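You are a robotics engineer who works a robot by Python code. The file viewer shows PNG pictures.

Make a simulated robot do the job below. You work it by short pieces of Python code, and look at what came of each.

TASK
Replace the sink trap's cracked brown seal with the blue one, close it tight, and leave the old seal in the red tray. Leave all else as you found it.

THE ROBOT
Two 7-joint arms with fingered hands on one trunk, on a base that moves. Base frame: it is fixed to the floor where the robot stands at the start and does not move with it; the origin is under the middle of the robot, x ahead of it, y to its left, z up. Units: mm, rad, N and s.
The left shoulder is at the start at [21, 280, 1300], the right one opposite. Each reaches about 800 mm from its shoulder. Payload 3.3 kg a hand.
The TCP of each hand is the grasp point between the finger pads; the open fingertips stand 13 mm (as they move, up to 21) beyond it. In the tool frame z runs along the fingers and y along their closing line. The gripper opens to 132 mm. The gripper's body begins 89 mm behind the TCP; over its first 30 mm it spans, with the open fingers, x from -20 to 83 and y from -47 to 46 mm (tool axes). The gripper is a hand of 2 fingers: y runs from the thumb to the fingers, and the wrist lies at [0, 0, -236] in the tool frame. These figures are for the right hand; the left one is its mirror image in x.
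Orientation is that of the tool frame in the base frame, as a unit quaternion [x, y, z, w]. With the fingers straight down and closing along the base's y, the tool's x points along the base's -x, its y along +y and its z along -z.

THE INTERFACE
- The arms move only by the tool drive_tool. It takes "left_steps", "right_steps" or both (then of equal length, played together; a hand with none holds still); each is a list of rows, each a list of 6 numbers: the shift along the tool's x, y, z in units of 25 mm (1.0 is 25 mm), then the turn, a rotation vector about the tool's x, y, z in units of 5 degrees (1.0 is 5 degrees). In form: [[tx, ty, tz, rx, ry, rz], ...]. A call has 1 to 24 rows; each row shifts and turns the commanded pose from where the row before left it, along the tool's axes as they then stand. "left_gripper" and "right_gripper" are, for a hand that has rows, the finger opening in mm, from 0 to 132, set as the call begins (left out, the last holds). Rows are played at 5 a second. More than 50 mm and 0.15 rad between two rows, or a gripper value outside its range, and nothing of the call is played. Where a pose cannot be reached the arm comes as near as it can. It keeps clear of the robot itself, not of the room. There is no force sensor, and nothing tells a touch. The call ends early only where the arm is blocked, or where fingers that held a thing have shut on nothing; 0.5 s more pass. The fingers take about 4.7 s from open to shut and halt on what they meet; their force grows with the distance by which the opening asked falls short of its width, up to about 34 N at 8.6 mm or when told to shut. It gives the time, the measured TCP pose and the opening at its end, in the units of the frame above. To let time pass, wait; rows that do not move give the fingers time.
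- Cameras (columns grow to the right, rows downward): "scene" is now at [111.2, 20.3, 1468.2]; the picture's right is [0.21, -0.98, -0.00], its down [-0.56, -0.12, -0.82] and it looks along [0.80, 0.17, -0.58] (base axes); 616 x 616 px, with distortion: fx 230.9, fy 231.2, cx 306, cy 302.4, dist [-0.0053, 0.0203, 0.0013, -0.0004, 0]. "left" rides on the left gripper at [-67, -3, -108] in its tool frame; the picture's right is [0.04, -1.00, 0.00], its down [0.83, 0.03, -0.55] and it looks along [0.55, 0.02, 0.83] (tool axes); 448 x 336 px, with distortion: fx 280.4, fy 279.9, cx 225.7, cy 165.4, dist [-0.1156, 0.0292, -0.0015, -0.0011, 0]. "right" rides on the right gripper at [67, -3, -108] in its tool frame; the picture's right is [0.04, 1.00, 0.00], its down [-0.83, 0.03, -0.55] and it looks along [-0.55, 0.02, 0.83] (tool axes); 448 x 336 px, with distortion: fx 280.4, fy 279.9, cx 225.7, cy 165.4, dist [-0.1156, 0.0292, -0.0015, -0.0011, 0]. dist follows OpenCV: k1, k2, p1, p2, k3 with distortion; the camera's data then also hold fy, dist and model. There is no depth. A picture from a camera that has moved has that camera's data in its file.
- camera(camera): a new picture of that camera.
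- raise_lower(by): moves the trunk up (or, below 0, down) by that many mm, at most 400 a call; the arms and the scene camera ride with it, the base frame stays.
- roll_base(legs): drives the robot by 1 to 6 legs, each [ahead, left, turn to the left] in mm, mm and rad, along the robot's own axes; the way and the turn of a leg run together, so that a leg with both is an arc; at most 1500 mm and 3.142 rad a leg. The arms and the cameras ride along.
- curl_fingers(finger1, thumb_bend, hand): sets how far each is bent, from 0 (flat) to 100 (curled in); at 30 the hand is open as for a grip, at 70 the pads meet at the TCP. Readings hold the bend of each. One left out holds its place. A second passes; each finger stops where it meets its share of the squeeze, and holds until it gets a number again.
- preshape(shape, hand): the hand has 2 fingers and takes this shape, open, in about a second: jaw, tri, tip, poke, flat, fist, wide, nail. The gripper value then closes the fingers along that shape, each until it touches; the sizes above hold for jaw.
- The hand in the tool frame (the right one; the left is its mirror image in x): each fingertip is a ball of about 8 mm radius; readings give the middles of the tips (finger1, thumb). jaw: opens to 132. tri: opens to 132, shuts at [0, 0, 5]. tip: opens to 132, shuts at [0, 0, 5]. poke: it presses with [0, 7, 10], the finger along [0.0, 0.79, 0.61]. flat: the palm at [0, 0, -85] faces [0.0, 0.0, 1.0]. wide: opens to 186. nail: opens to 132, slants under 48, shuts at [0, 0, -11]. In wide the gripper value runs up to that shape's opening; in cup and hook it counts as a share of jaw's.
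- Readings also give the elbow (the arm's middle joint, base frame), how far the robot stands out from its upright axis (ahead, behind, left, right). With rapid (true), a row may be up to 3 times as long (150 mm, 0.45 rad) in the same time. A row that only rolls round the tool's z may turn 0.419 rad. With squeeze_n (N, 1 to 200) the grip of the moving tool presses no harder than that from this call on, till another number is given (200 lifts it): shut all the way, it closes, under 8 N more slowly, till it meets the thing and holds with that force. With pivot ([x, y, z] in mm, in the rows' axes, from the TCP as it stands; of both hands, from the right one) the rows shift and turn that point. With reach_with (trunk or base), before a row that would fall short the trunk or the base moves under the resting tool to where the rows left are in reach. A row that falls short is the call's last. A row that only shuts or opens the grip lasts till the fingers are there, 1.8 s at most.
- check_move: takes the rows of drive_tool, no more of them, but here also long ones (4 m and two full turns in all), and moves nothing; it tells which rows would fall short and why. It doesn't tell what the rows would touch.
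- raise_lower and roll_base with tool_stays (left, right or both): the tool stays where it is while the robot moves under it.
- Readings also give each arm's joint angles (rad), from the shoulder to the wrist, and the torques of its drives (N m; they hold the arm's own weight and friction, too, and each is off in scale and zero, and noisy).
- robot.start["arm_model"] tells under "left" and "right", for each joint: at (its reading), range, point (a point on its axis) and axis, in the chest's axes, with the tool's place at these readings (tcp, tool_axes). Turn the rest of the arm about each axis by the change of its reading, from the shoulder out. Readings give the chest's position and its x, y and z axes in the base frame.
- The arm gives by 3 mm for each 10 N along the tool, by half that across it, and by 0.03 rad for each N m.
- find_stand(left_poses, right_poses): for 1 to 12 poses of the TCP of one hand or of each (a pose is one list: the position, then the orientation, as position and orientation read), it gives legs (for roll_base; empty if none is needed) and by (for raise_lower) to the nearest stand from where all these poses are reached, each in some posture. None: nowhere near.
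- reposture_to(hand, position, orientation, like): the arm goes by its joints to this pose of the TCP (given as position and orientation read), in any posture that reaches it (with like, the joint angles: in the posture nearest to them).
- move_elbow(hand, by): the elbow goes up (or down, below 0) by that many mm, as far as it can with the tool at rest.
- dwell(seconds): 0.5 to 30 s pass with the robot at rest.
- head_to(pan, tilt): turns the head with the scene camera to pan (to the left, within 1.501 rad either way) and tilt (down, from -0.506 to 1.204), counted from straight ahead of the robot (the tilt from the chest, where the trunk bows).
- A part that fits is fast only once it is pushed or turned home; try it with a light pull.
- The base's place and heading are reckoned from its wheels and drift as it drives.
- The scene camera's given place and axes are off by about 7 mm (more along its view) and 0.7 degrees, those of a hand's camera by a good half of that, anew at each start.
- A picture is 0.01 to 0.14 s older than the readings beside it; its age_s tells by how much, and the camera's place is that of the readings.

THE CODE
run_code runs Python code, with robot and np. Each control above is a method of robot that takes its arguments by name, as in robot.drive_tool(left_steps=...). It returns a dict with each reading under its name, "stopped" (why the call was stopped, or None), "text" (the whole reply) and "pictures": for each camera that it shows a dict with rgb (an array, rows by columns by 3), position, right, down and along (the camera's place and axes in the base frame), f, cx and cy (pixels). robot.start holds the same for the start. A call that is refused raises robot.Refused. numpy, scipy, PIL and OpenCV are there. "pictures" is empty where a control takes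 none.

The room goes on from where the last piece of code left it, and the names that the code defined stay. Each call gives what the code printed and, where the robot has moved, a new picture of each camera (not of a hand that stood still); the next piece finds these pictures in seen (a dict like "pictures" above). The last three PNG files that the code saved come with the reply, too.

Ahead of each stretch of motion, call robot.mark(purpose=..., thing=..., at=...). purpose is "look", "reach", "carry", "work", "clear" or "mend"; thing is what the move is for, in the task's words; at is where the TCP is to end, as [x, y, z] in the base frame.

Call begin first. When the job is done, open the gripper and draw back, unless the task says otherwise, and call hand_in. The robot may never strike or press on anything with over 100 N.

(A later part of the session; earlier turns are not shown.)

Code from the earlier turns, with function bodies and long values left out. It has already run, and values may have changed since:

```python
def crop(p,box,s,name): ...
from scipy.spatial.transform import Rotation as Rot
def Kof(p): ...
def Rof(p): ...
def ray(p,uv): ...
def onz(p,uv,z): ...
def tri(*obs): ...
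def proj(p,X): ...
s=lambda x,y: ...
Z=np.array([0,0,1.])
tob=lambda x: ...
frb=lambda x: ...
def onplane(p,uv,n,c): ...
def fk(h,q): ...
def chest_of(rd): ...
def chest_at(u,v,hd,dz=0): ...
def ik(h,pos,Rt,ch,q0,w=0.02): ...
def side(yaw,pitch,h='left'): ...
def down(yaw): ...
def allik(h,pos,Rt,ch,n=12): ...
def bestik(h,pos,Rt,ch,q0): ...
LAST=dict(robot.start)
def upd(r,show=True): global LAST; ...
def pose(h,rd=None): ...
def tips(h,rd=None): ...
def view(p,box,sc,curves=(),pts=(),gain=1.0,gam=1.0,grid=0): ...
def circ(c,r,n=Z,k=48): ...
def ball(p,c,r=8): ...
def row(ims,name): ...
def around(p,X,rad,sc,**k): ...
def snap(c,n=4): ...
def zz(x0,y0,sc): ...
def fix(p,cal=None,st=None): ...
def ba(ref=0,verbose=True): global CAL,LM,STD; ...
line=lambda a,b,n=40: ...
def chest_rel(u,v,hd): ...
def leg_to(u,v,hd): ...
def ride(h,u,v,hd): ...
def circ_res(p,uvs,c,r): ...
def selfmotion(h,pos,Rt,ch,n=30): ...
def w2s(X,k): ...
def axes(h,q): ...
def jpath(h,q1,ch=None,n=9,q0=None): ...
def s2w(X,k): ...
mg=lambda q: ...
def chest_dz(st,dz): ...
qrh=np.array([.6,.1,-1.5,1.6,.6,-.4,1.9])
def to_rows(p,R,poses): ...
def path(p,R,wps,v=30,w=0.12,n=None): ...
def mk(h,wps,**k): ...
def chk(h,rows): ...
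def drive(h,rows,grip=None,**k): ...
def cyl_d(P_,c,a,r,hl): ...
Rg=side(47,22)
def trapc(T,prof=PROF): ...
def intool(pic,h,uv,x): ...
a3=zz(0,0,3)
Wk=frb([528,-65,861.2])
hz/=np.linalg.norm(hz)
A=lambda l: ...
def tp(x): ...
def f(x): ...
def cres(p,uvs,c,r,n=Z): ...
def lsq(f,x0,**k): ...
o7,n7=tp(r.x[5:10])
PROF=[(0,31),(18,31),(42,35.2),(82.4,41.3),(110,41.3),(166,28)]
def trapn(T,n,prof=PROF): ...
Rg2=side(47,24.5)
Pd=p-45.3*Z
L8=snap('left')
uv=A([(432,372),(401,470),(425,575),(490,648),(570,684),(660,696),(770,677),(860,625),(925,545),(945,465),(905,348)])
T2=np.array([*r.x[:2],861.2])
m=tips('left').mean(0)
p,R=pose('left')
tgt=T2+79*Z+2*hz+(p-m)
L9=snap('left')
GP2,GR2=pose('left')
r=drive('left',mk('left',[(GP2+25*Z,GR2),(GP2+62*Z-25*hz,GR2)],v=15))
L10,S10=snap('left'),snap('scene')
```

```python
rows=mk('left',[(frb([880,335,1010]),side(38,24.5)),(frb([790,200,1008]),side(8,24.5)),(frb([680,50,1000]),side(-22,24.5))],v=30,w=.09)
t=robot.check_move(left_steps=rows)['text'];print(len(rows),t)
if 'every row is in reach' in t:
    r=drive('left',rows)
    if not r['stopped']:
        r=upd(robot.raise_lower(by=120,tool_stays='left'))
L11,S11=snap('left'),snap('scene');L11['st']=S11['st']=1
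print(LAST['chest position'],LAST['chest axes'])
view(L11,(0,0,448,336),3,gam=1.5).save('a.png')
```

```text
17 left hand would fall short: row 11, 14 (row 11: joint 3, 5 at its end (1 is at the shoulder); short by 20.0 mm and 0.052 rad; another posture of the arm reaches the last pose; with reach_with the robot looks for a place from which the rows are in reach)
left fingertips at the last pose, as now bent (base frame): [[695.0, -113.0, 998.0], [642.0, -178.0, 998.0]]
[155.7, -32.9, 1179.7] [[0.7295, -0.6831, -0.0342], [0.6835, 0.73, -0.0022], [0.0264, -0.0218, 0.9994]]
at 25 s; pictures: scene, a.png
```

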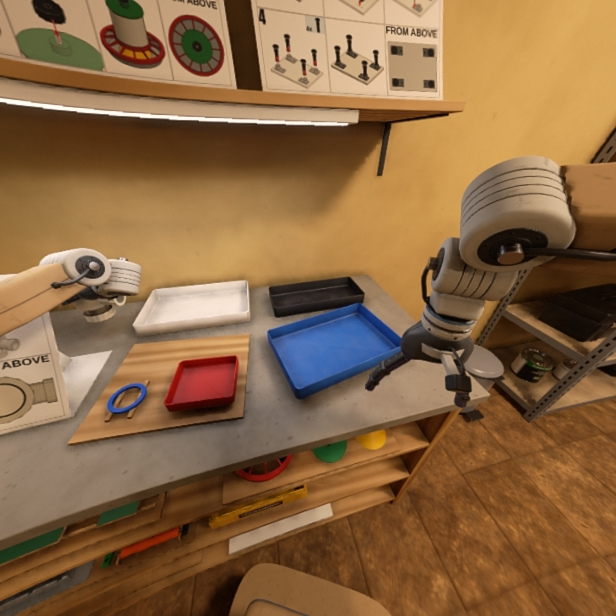

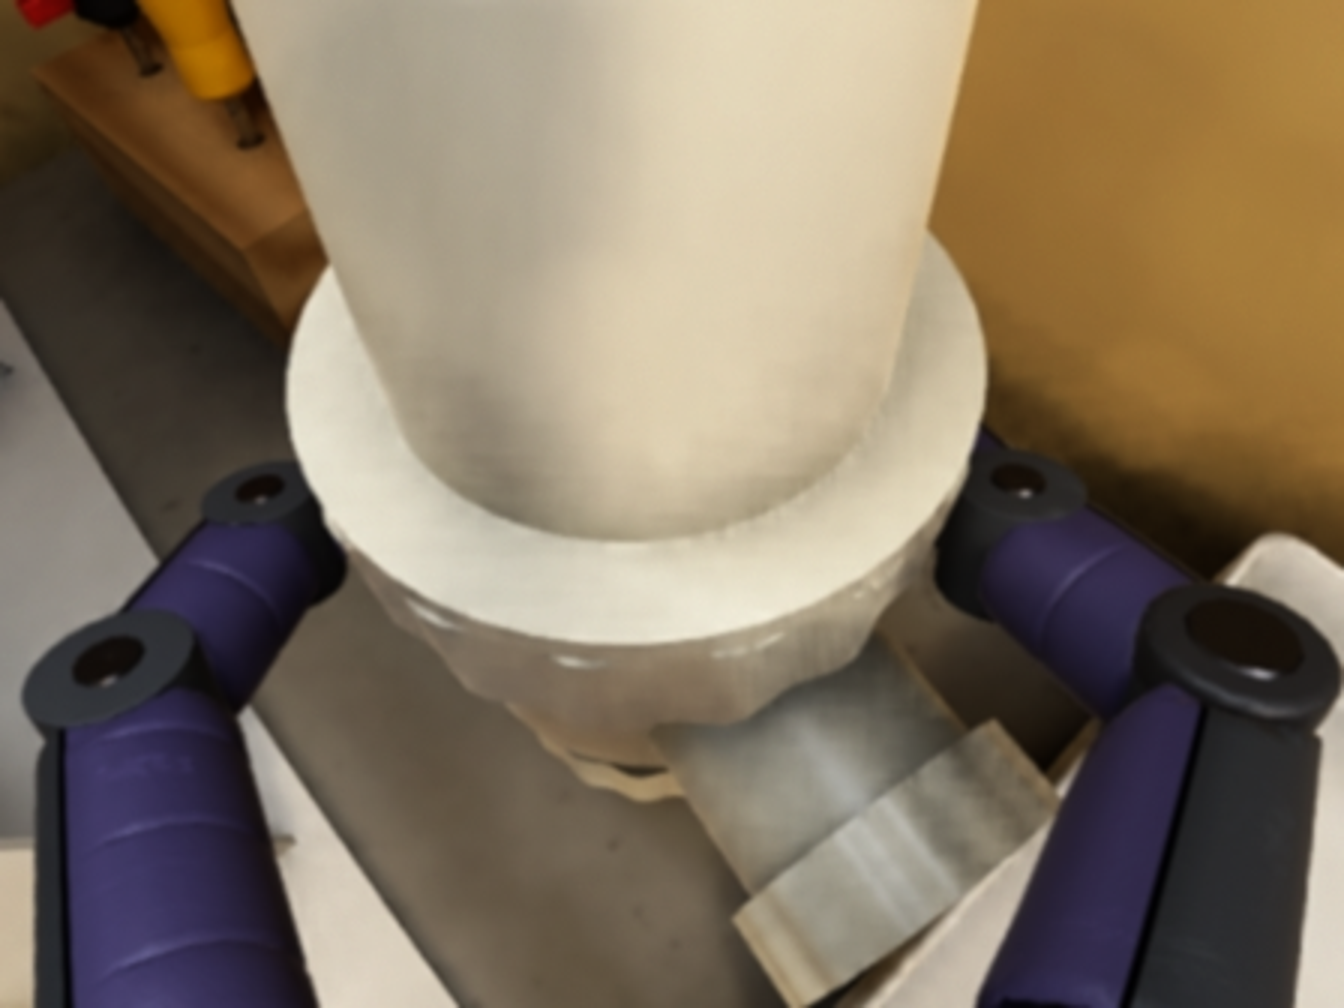

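```python
seeds=[np.array([1.2,.9,-1.3,1.6,-.6,-1.5,-2.5]),np.array([1.9,.5,-2.2,2.,-1,-1.2,-1.5])]
yaws=(45,35,25,15,5,-5,-15,-25,-35,-45,-55)
for dz in (0,140):
    c_=chest_dz((150,13,-27),dz);print('dz',dz,yaws)
    for pt in ([880,330,1000],[820,240,1000],[750,150,1000],[680,70,995],[600,0,990],[528,-65,985],[528,-65,941]):
        s_=''
        for a in yaws:
            o=max([bestik('left',frb(pt),side(a,24.5),c_,q) for q in seeds],key=lambda o:mg(o[0])-o[1]);s_+=' %5.2f'%mg(o[0]) if o[1]<.5 else '   -  '
        print(str(pt).ljust(18),s_)
```

```text
dz 0 (45, 35, 25, 15, 5, -5, -15, -25, -35, -45, -55)
[880, 330, 1000]     0.24  0.39  0.32  0.62  0.28  0.09  0.40  0.37  0.37  0.32  0.27
[820, 240, 1000]      -    0.02  0.15  0.11  0.26  0.34  0.08  0.21  0.16  0.17  0.20
[750, 150, 1000]      -     -     -     -     -     -    0.14  0.07   -    0.01   -  
[680, 70, 995]        -     -    0.01  0.02   -     -     -     -    0.01   -     -  
[600, 0, 990]         -     -     -     -     -     -     -     -     -     -     -  
[528, -65, 985]       -     -     -     -     -     -     -     -     -     -     -  
[528, -65, 941]       -     -     -     -     -     -     -     -    0.08  0.01   -  
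dz 140 (45, 35, 25, 15, 5, -5, -15, -25, -35, -45, -55)
[880, 330, 1000]     0.53  0.64  0.70  0.40  0.14  0.02  0.01  0.01  0.02  0.39   -  
[820, 240, 1000]     0.18  0.28  0.44  0.63  0.24  0.01   -     -     -     -    0.01
[750, 150, 1000]      -    0.01  0.08  0.22  0.38  0.20   -     -     -     -     -  
[680, 70, 995]        -     -     -     -    0.07  0.21  0.34  0.04   -     -     -  
[600, 0, 990]         -     -     -     -     -     -    0.06  0.18  0.27  0.01   -  
[528, -65, 985]       -     -     -     -     -     -     -    0.01  0.13  0.24  0.06
[528, -65, 941]       -     -     -     -     -     -    0.01  0.07  0.17  0.20  0.01
at 25 s; pictures: none, as the robot has not moved
```

```python
rows=mk('left',[(frb([880,335,1006]),side(36,24.5)),(frb([830,262,1004]),side(20,24.5))],v=28,w=.09)
t=robot.check_move(left_steps=rows)['text'];print(len(rows),t)
if 'every row is in reach' in t:
    r=drive('left',rows)
    if not r['stopped']:
        r=upd(robot.raise_lower(by=140,tool_stays='left'))
L11,S11=snap('left'),snap('scene');L11['st']=S11['st']=1
print(LAST['chest position'],LAST['chest axes'])
p,R=pose('left')
view(fix(S11),(70,290,230,450),6,curves=trapn(p+R@GR2.T@(T2-GP2),Z,PROF[:3])).save('b.png')
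```

```text
8 every row is in reach
left fingertips at the last pose, as now bent (base frame): [[871.0, 61.0, 1002.0], [876.0, -23.0, 1002.0]]
t 26.9 stopped: None
left bench [ 829.73  261.98 1005.6 ] z [ 0.85  0.32 -0.42] y [-0.35  0.94  0.  ] w 63.1 q [ 0.52  0.66  0.02  1.99 -1.15 -1.71 -2.87] tau [17.7, 4.44, 2.74, 3.44, 0.52, -0.56, 0.07] elb [496.48 352.64 988.  ]
right bench [ 450.37 -261.69  991.2 ] z [-0. -0. -1.] y [ 0.45  0.89 -0.  ] w 132.2 q [ 2.05  0.14 -1.75  1.56 -1.46  0.44  1.4 ] tau [13.97, 0.2, 3.64, -2.86, 0.0, 0.05, -0.22] elb [ 276.26 -379.7  1300.  ]
t 29.9 stopped: None
left bench [ 829.28  261.02 1004.4 ] z [ 0.86  0.31 -0.42] y [-0.34  0.94  0.  ] w 63.1 q [ 1.15  1.02 -1.62  1.74 -0.67 -1.41 -2.11] tau [17.46, 2.19, 4.56, 0.32, 0.39, -1.75, 0.07] elb [ 542.92  392.34 1247.2 ]
right bench [ 450.34 -261.6  1130.7 ] z [-0. -0. -1.] y [ 0.45  0.89 -0.  ] w 132.2 q [ 2.02  0.14 -1.76  1.53 -1.46  0.45  1.38] tau [14.41, 0.54, 3.58, -2.94, -0.17, 0.31, -0.18] elb [ 272.94 -377.96 1438.4 ]
[152.6, -30.4, 1317.0] [[0.7299, -0.6835, -0.009], [0.6835, 0.73, -0.0019], [0.0078, -0.0048, 1.0]]
at 30 s; pictures: scene, right, left, b.png
```

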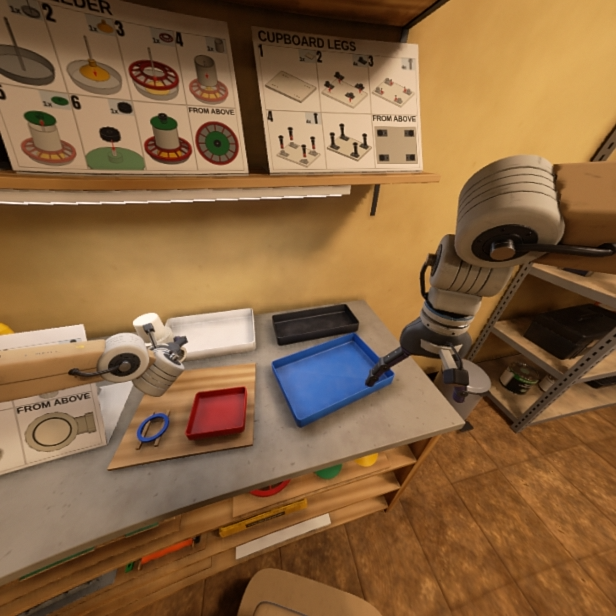

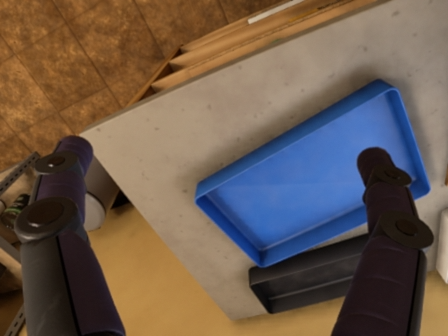

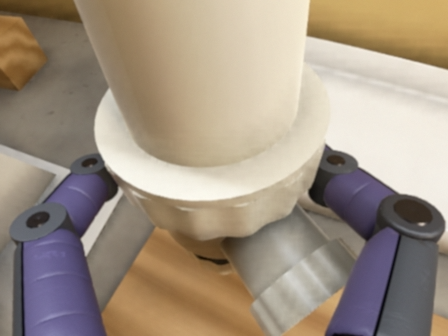

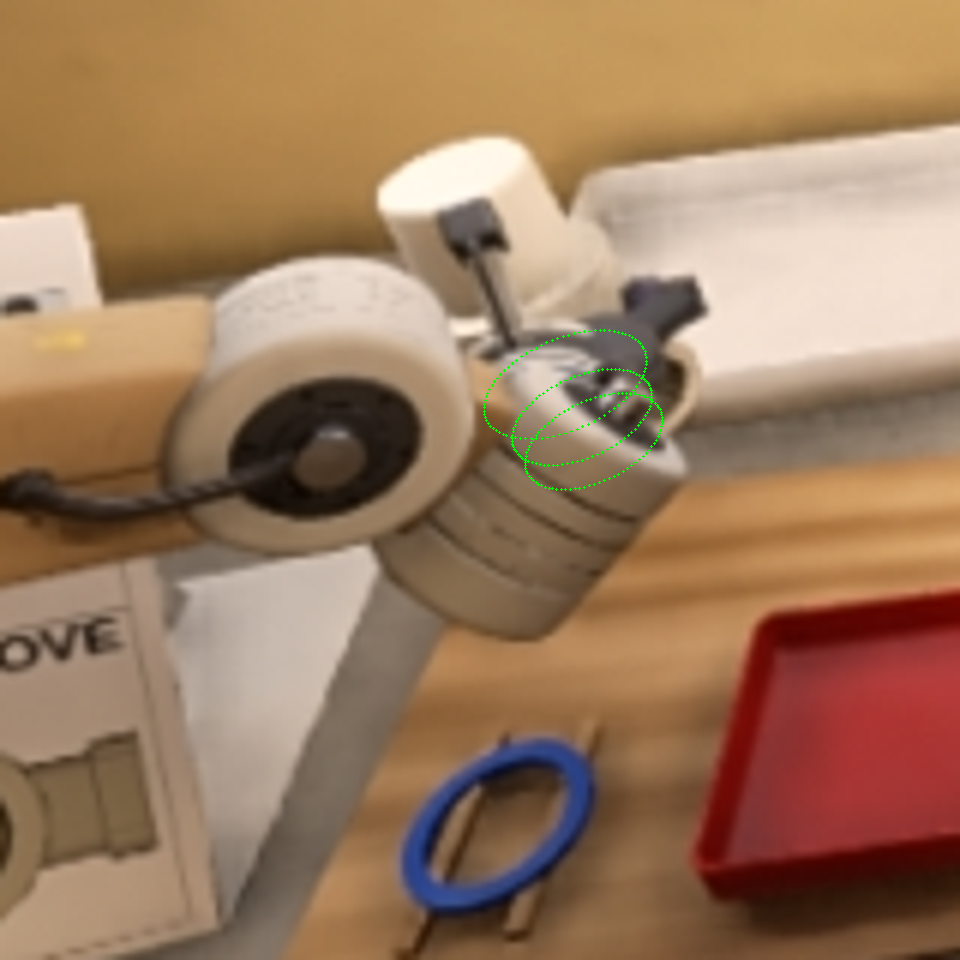

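```python
Wk=frb([526,-72,861.2])
wp=[(frb([750,150,1002]),side(4,24.5)),(frb([680,70,997]),side(-13,24.5)),(frb([600,0,992]),side(-29,24.5)),(frb([540,-57,985]),side(-36,24.5)),(frb([525,-71,965]),side(-36,24.5))]
rows=mk('left',wp,v=30,w=.09)
t=robot.check_move(left_steps=rows)['text'];print(len(rows),t)
if 'every row is in reach' in t:
    robot.mark(purpose='carry',thing='sink trap',at=(Wk+78*Z).tolist())
    r=drive('left',rows)
L12,S12=snap('left'),snap('scene');L12['st']=S12['st']=1
p,R=pose('left');Tp=p+R@GR2.T@(T2-GP2)
around(fix(S12),Tp+70*Z,70,7,curves=trapn(Tp,Z)).save('a.png')
view(L12,(0,0,448,336),3,gam=1.5).save('b.png')
```

```text
17 every row is in reach
left fingertips at the last pose, as now bent (base frame): [[520.0, -194.0, 962.0], [456.0, -242.0, 963.0]]
t 34.4 stopped: None
left bench [527.79 -69.4  964.8 ] z [ 0.74 -0.53 -0.41] y [0.59 0.81 0.01] w 63.1 q [ 1.09  0.24 -2.03  2.07 -0.89 -1.85 -1.91] tau [16.94, -1.64, 3.55, 2.97, 0.07, -1.75, 0.07] elb [ 535.75  182.42 1173.1 ]
right bench [ 449.55 -263.18 1131.  ] z [-0. -0. -1.] y [ 0.45  0.89 -0.  ] w 132.2 q [ 2.02  0.13 -1.76  1.53 -1.46  0.45  1.38] tau [14.13, 0.85, 3.64, -3.12, -0.07, 0.12, -0.2] elb [ 272.43 -374.78 1440.7 ]
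box (227, 355, 367, 495) scale 7
at 34 s; pictures: scene, left, a.png, b.png
```

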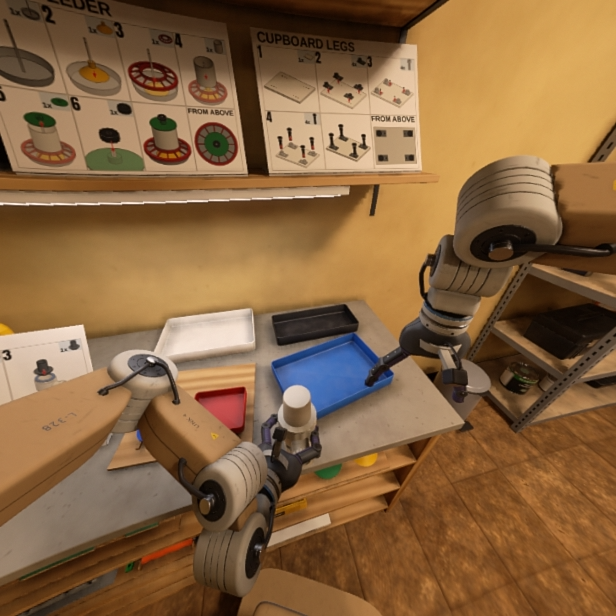

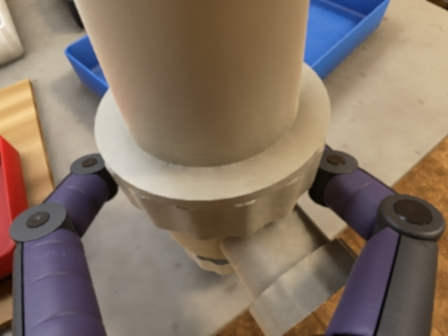

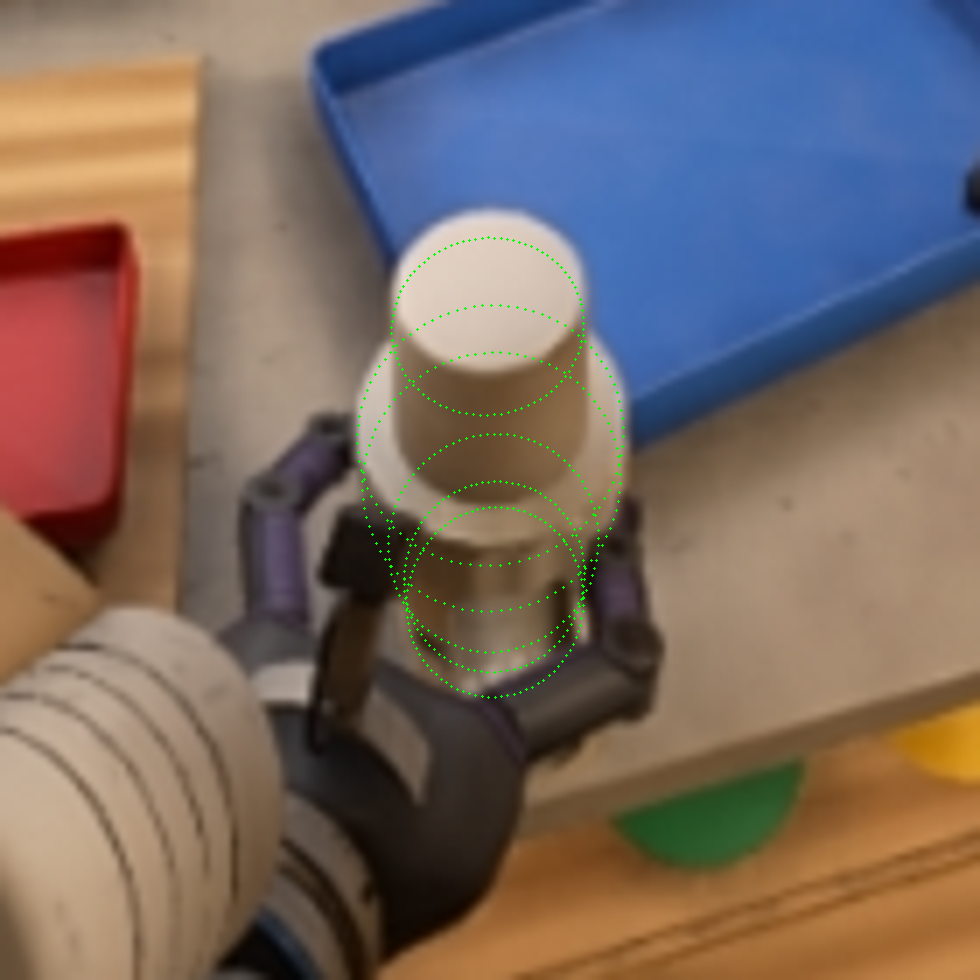

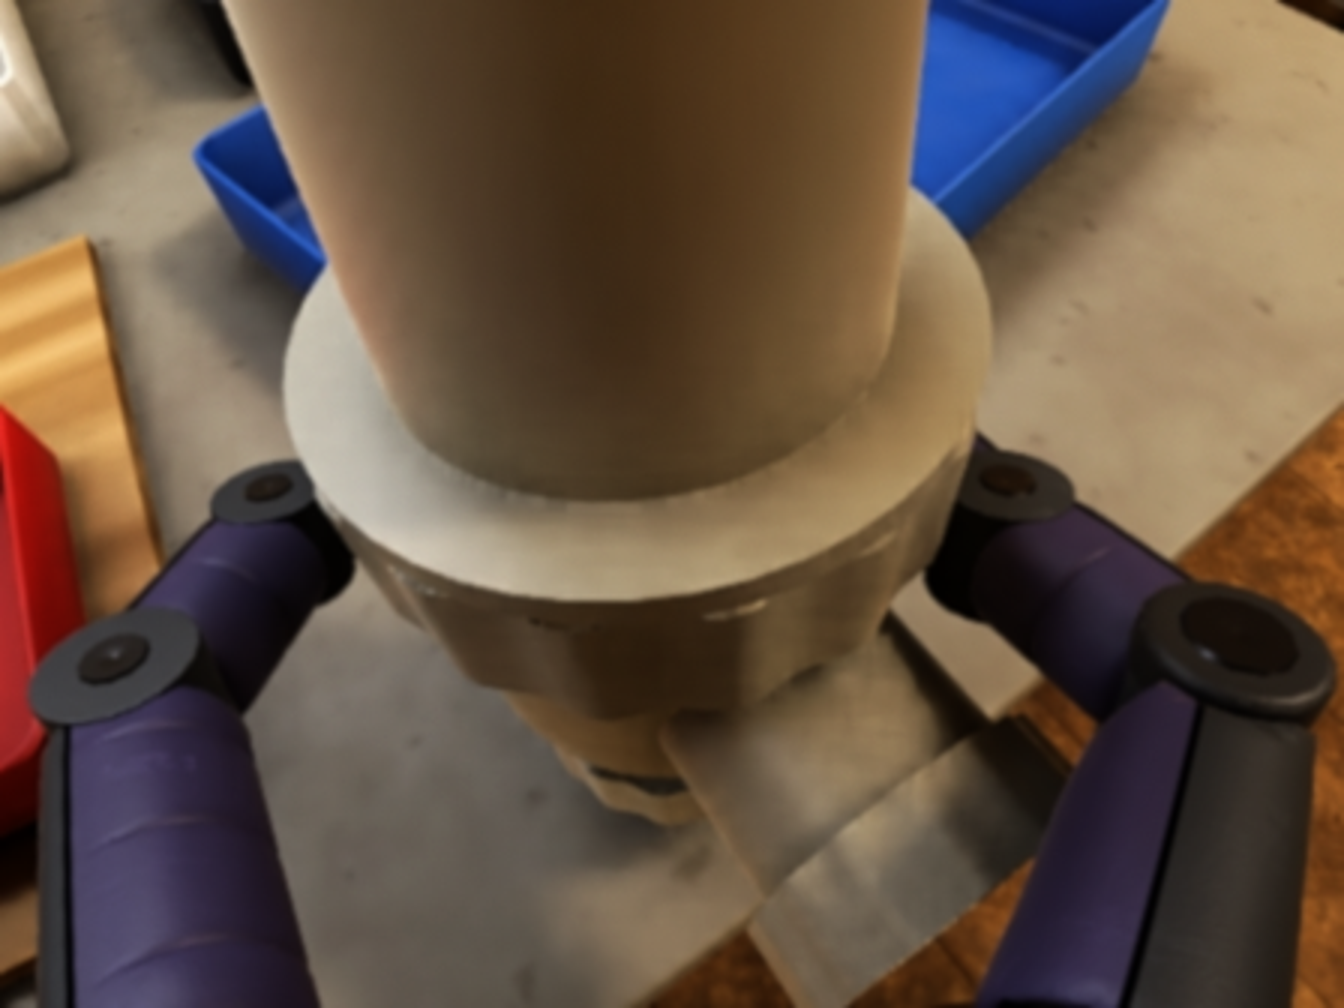

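```python
s12=zz(227,355,7);FL,FS=fix(L12),fix(S12)
ob=[(FL,A([(326,268),(286,380),(305,470),(380,548),(480,589),(590,602),(720,585),(850,533),(945,455),(991,335),(965,240),(915,187)]),110,41.4),
(FL,A([(430,450),(510,489),(620,501),(730,480),(820,435)]),110,30.7),
(FL,A([(590,762),(640,776),(680,778)]),42,35.2),
(FS,[s12(*a) for a in [(392,295),(420,235),(490,208),(560,235),(586,290),(555,350),(487,373),(420,350)]],166,28.5)]
def f(x):
    o,n=tp(x);return np.concatenate([cres(p_,uv,o+z*n,r_,n) for p_,uv,z,r_ in ob])
r=lsq(f,[*Tp,0,0]);o,n=tp(r.x);p,R=pose('left');hz=R[:,2]*[1,1,0];hz/=np.linalg.norm(hz)
print(tob(o),'tilt',np.degrees([n@hz,n@R[:,1]]),np.abs(r.fun).max(),'tips',(tips('left').mean(0)-o)@n)
print('edge',[tob(onz(FL,a3(*a),861)) for a in [(640,1005),(745,925),(1000,715),(1185,555),(1342,408)]],tob(onz(FS,s12(540,795),861)),tob(onz(FS,s12(975,662),861)))
print('blue',[tob(onz(FL,a3(*a),861)) for a in [(972,238),(1140,72),(305,290)]],tob(onz(FS,s12(640,445),861)),tob(onz(fix(S11),(299,426),861)))
```

```text
[520.4  -68.11 889.42] tilt [5.05 2.61] 1.3347103397427844 tips 74.25283324479108
edge [array([475.88, -19.67, 861.  ]), array([475.04, -48.45, 861.  ]), array([ 473.47, -130.45,  861.  ]), array([ 471.29, -207.4 ,  861.  ]), array([ 469.82, -296.17,  861.  ])] [476.75 -72.84 861.  ] [ 475.19 -231.87  861.  ]
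blue [array([ 599.41, -256.95,  861.  ]), array([ 628.48, -404.85,  861.  ]), array([731.58, -51.16, 861.  ])] [ 579.98 -141.03  861.  ] [572.83 -84.3  861.  ]
at 34 s; pictures: none, as the robot has not moved
```

```python
def align(a,b):
    v=np.cross(a,b);return Rot.from_rotvec(v/max(np.linalg.norm(v),1e-9)*np.arctan2(np.linalg.norm(v),a@b)).as_matrix()
Rc_=align(n,Z);Wk=frb([526,-66,861.0]);Rn=Rc_@R;Pn=Wk+Rc_@(p-o)
rows=mk('left',[(Pn+10*Z,Rn),(Pn,Rn)],v=8,w=.04)
t=robot.check_move(left_steps=rows)['text'];print(tob(Pn),len(rows),t)
if 'every row is in reach' in t:
    robot.mark(purpose='carry',thing='sink trap',at=Pn.tolist())
    r=drive('left',rows)
    SET=(Pn.copy(),Rn.copy())
    L13=snap('left');L13['st']=1
    row([view(L12,(60,0,400,336),2),view(L13,(60,0,400,336),2)],'a.png')
ch=chest_of(LAST)
for a in (-5,5,15,25):
    o2=bestik('right',Wk+62*Z,side(a,6,'right'),ch,qrh);print(a,'%.2f'%mg(o2[0]),*o2)
```

```text
[526.2  -65.84 936.75] 5 every row is in reach
left fingertips at the last pose, as now bent (base frame): [[519.0, -191.0, 936.0], [455.0, -238.0, 933.0]]
t 35.6 stopped: None
left bench [524.9  -67.01 936.2 ] z [ 0.77 -0.54 -0.33] y [0.58 0.81 0.04] w 63.4 q [ 1.06  0.12 -2.19  1.9  -0.92 -1.93 -1.74] tau [15.34, -2.04, 3.17, 2.55, 0.01, -1.9, 0.0] elb [ 515.96  152.79 1162.7 ]
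right bench [ 449.48 -263.3  1131.  ] z [-0. -0. -1.] y [ 0.45  0.89 -0.  ] w 132.2 q [ 2.02  0.13 -1.76  1.52 -1.46  0.45  1.38] tau [13.7, 0.1, 3.18, -3.16, -0.02, 0.13, -0.32] elb [ 272.43 -374.78 1440.7 ]
-5 0.16 [ 0.   -0.24 -1.18  1.09  0.83  0.14  1.7 ] 0.0 0.0 [  90.68 -165.2  1043.53] [291.88 -45.49 947.64]
5 0.34 [ 0.06 -0.06 -1.21  1.25  0.65  0.06  1.74] 0.0 0.0 [  83.86 -216.13 1032.65] [291.88 -86.46 947.64]
15 0.46 [ 0.11  0.06 -1.16  1.35  0.41  0.06  1.78] 0.0 0.0 [  81.67 -255.47 1031.13] [ 298.99 -126.8   947.64]
25 0.53 [ 0.16  0.13 -1.05  1.37  0.12  0.1   1.79] 0.0 0.0 [  85.53 -282.22 1033.98] [ 313.   -165.29  947.64]
at 36 s; pictures: scene, left, a.png
```

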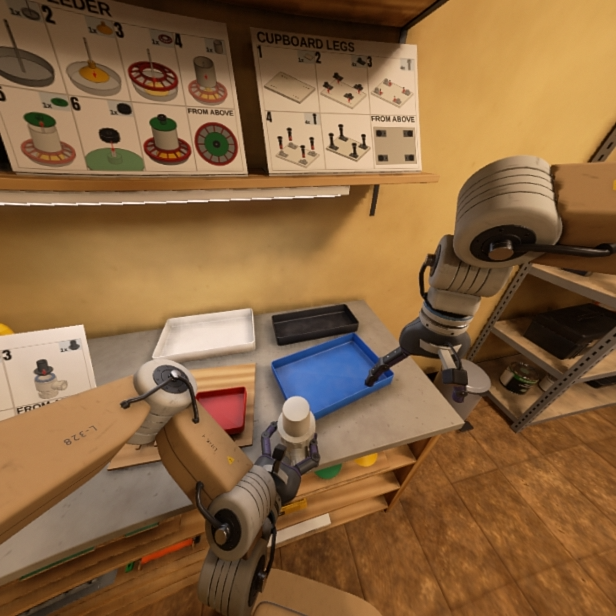

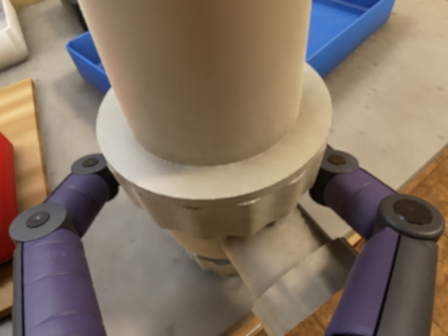

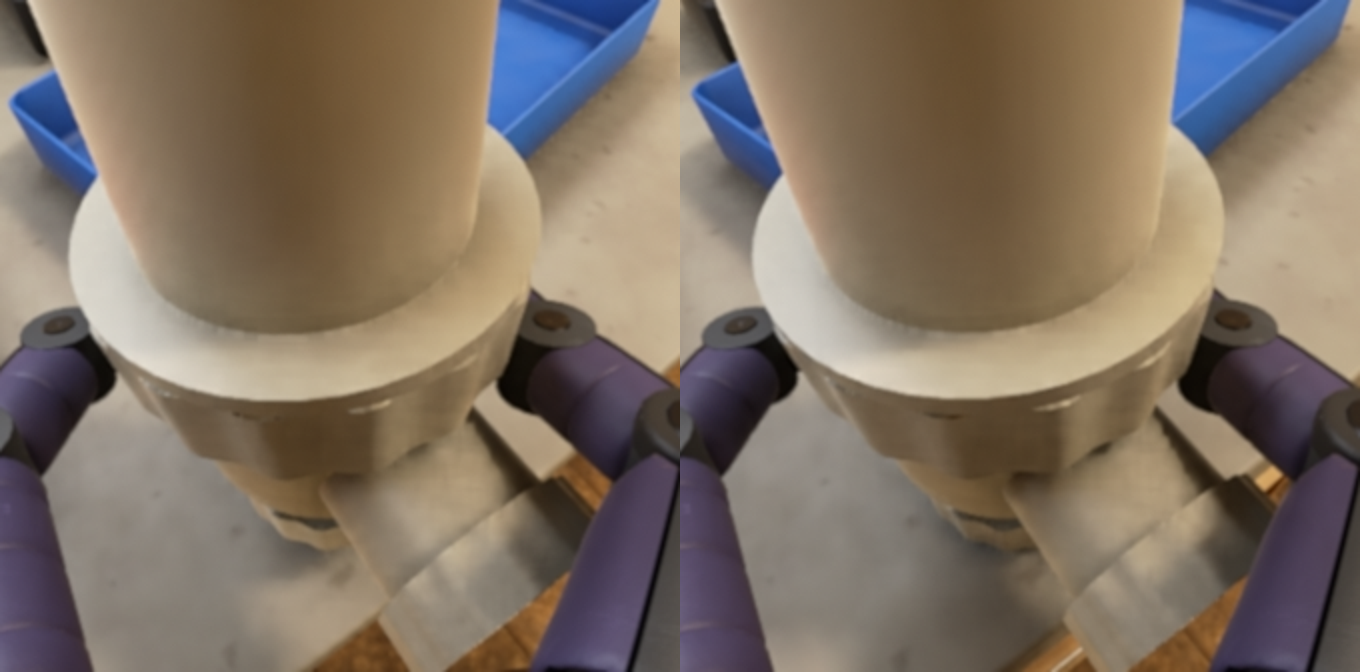

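```python
robot.mark(purpose='clear',thing='sink trap',at=pose('left')[0].tolist())
r=drive('left',[[0]*6],110)
L14,S14=snap('left'),snap('scene');L14['st']=S14['st']=1
view(fix(L14),(0,0,448,336),3,curves=trapn(Wk,Z),gam=1.3).save('a.png')
around(fix(S14),Wk+70*Z,70,7,curves=trapn(Wk,Z)).save('b.png')
wp=[(Wk+105*Z,side(-40,32)),(Wk+130*Z,side(-45,58)),(Wk+140*Z,side(-50,90))]
rows=mk('left',wp,v=30,w=.11);chk('left',rows)
```

```text
t 37.0 stopped: None
left bench [524.96 -67.2  935.9 ] z [ 0.77 -0.54 -0.34] y [0.58 0.81 0.04] w 111.2 q [ 1.06  0.12 -2.19  1.9  -0.92 -1.93 -1.74] tau [14.21, -2.07, 2.62, 2.41, 0.1, -1.1, -0.02] elb [ 515.96  152.79 1162.7 ]
right bench [ 449.39 -263.33 1131.  ] z [-0. -0. -1.] y [ 0.45  0.89 -0.  ] w 132.2 q [ 2.02  0.13 -1.76  1.52 -1.46  0.45  1.37] tau [13.77, -0.1, 3.95, -2.25, -0.1, 0.2, -0.24] elb [ 272.43 -374.78 1440.7 ]
box (225, 362, 365, 502) scale 7
13 rows: left hand would fall short: row 6, 7, 8, 9, 10, 11, 12, 13 (row 6: joint 7 at its end (1 is at the shoulder); short by 4.0 mm and 0.087 rad; another posture of the arm reaches the last pose; with reach_with the robot looks for a place from which the rows are in reach)
left fingertips at the last pose, as now bent (base frame): [[544.0, -186.0, 996.0], [427.0, -236.0, 997.0]]
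at 37 s; pictures: scene, left, a.png, b.png
```

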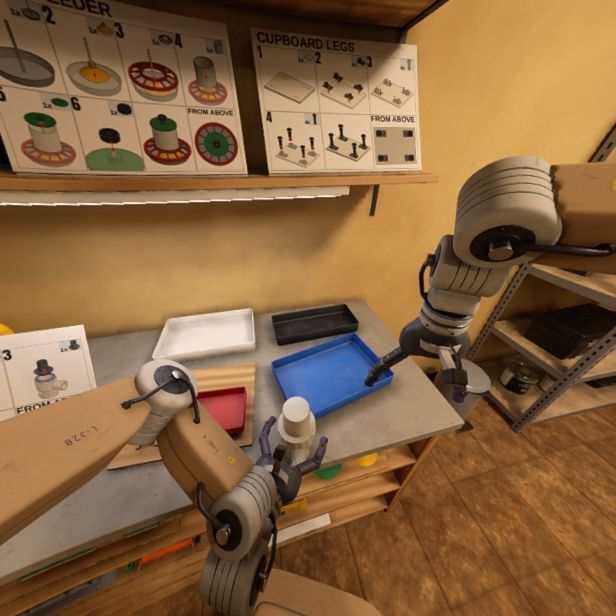

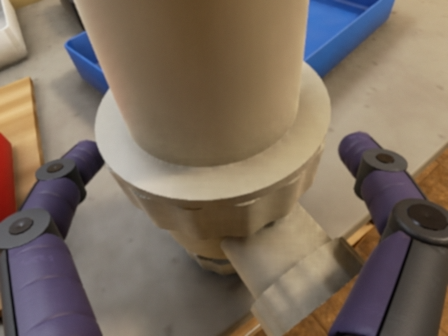

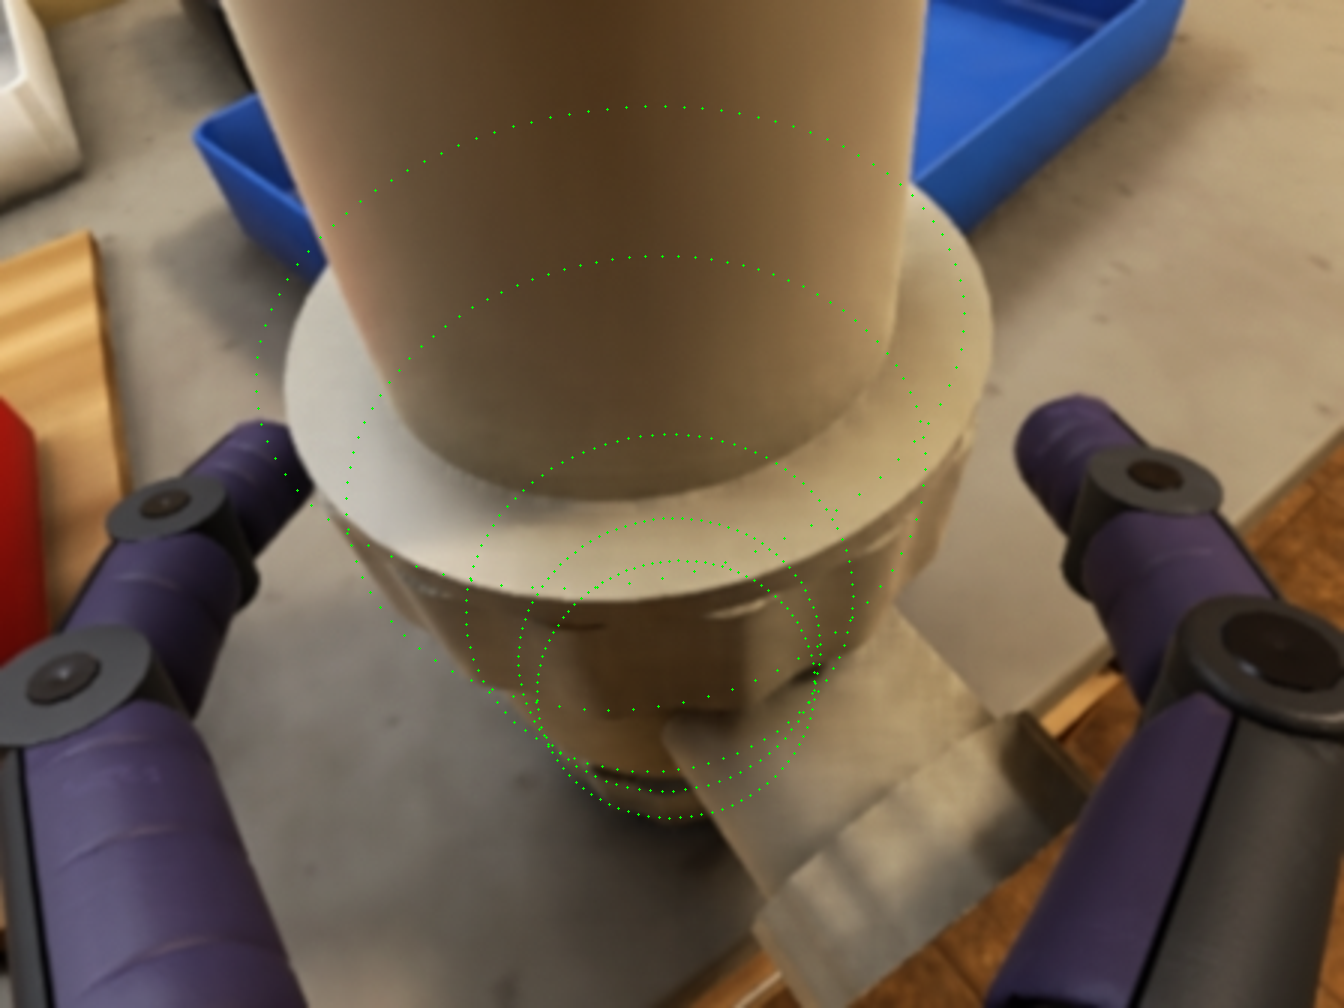

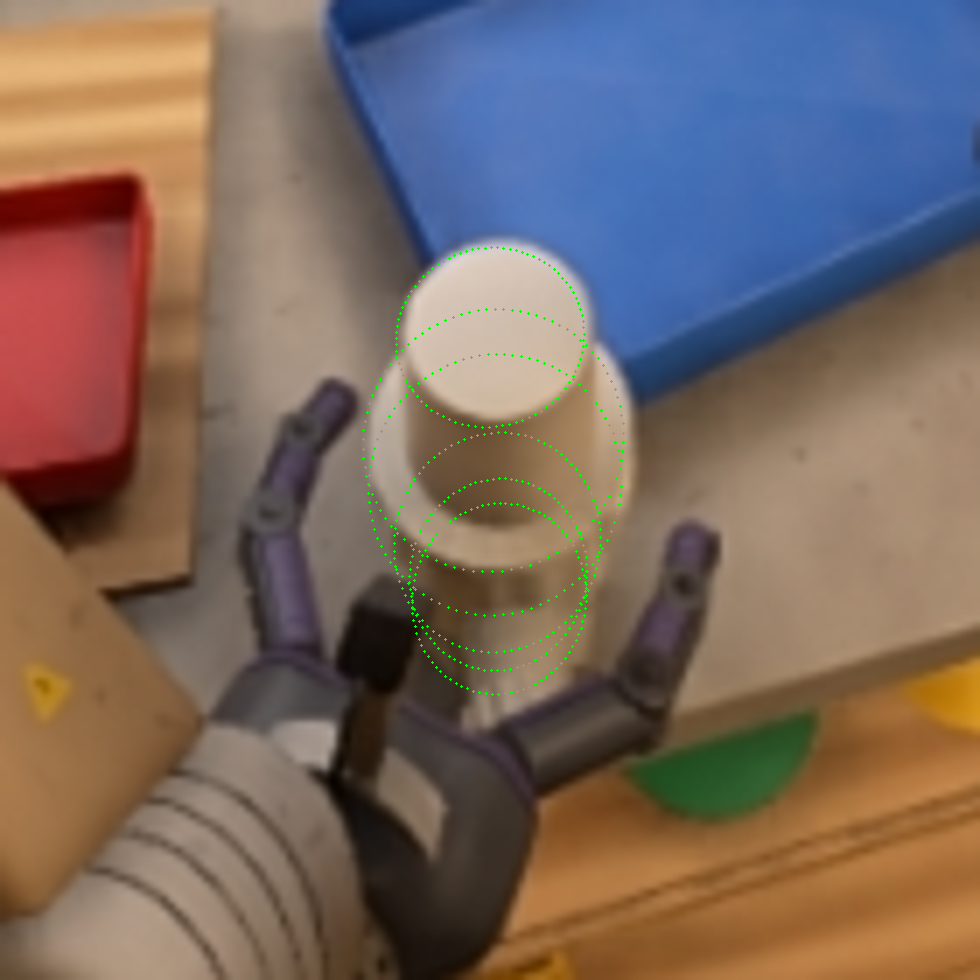

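```python
uv=A([(326,268),(286,380),(305,470),(380,548),(480,589),(590,602),(720,585),(850,533),(945,455),(992,335),(965,238),(915,186)])
r=lsq(lambda x:cres(fix(L14),uv,[x[0],x[1],971.2],41.4),[*Wk[:2]]);W=np.array([*r.x,861.2]);print(tob(W),np.abs(r.fun).max())
e1,e2=onz(fix(L14),a3(752,920),925),onz(fix(L14),a3(1028,711),925);om=(e1+e2)/2;d=tob(om-W);print('outlet dir',np.degrees(np.arctan2(d[1],d[0])),np.linalg.norm(d[:2]),np.linalg.norm(e1-e2))
for ys in [(-45,-55,-60),(-50,-60,-70),(-50,-65,-90),(-45,-70,-80),(-40,-50,-90),(-55,-75,-60),(-35,-30,-20)]:
    wp=[(W+105*Z,side(ys[0],32)),(W+130*Z,side(ys[1],58)),(W+140*Z,side(ys[2],90))]
    rows=mk('left',wp,v=30,w=.11);print(ys,robot.check_move(left_steps=rows)['text'][:170])
```

```text
[523.08 -67.77 861.2 ] 3.118937396060502
outlet dir 176.61660875066994 56.33337077004637 45.969592030432786
(-45, -55, -60) left hand would fall short: row 6, 7, 8, 9, 10, 11, 12, 13 (row 6: the arm can't take that pose from this posture; short by 5.0 mm and 0.087 rad; another posture of the a
(-50, -60, -70) every row is in reach
left fingertips at the last pose, as now bent (base frame): [[545.0, -208.0, 997.0], [419.0, -216.0, 997.0]]
(-50, -65, -90) left hand would fall short: row 5, 6, 7, 8 (row 5: joint 3 at its end (1 is at the shoulder); short by 4.0 mm and 0.07 rad; another posture of the arm reaches the last po
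(-45, -70, -80) every row is in reach
left fingertips at the last pose, as now bent (base frame): [[545.0, -218.0, 997.0], [419.0, -204.0, 997.0]]
(-40, -50, -90) left hand would fall short: row 6, 7, 8, 9, 10, 11, 12, 13, 14, 15, 16 (row 6: joint 7 at its end (1 is at the shoulder); short by 4.0 mm and 0.087 rad; another posture o
(-55, -75, -60) left hand would fall short: row 6, 7, 8, 9, 10, 11, 12, 13, 14, 15, 16 (row 6: joint 3, 5 at its end (1 is at the shoulder); short by 5.0 mm and 0.087 rad; another postur
(-35, -30, -20) left hand would fall short: row 6, 7, 8, 9, 10, 11, 12, 13 (row 6: joint 7 at its end (1 is at the shoulder); short by 4.0 mm and 0.087 rad; another posture of the arm re
at 37 s; pictures: scene
```

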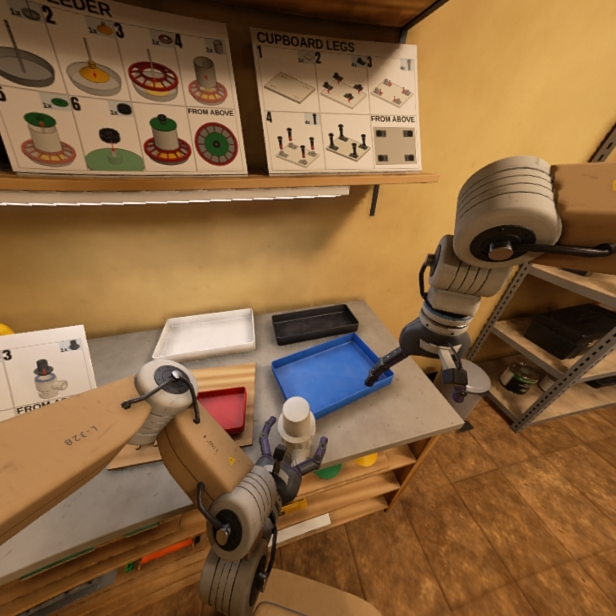

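```python
wp=[(W+105*Z,side(-45,32)),(W+130*Z,side(-70,58)),(W+140*Z,side(-85,90))]
rows=mk('left',wp,v=30,w=.11);t=robot.check_move(left_steps=rows)['text']
if 'every row' not in t:
    wp[-1]=(W+140*Z,side(-80,90));rows=mk('left',wp,v=30,w=.11)
robot.mark(purpose='reach',thing="sink trap's cup",at=(W+140*Z).tolist())
r=drive('left',rows)
L15,S15=snap('left'),snap('scene');L15['st']=S15['st']=1
view(fix(L15),(0,0,448,336),3,curves=trapn(W,Z),gam=1.0).save('a.png')
around(fix(S15),W+70*Z,70,7,curves=trapn(W,Z)).save('b.png')
```

```text
t 40.7 stopped: None
left bench [ 522.59  -68.   1001.  ] z [-0.  0. -1.] y [ 1.    0.08 -0.  ] w 110.0 q [ 1.97  0.01 -2.21  1.7  -0.9   0.31 -2.48] tau [19.49, 0.04, 2.91, -2.18, -0.05, -0.24, 0.08] elb [ 528.99  114.2  1413.9 ]
right bench [ 449.48 -263.3  1131.1 ] z [-0. -0. -1.] y [ 0.45  0.89 -0.  ] w 132.2 q [ 2.02  0.13 -1.76  1.53 -1.46  0.45  1.38] tau [13.56, 1.11, 3.37, -3.04, -0.04, 0.15, -0.17] elb [ 272.43 -374.78 1440.7 ]
box (226, 363, 366, 503) scale 7
at 41 s; pictures: scene, left, a.png, b.png
```

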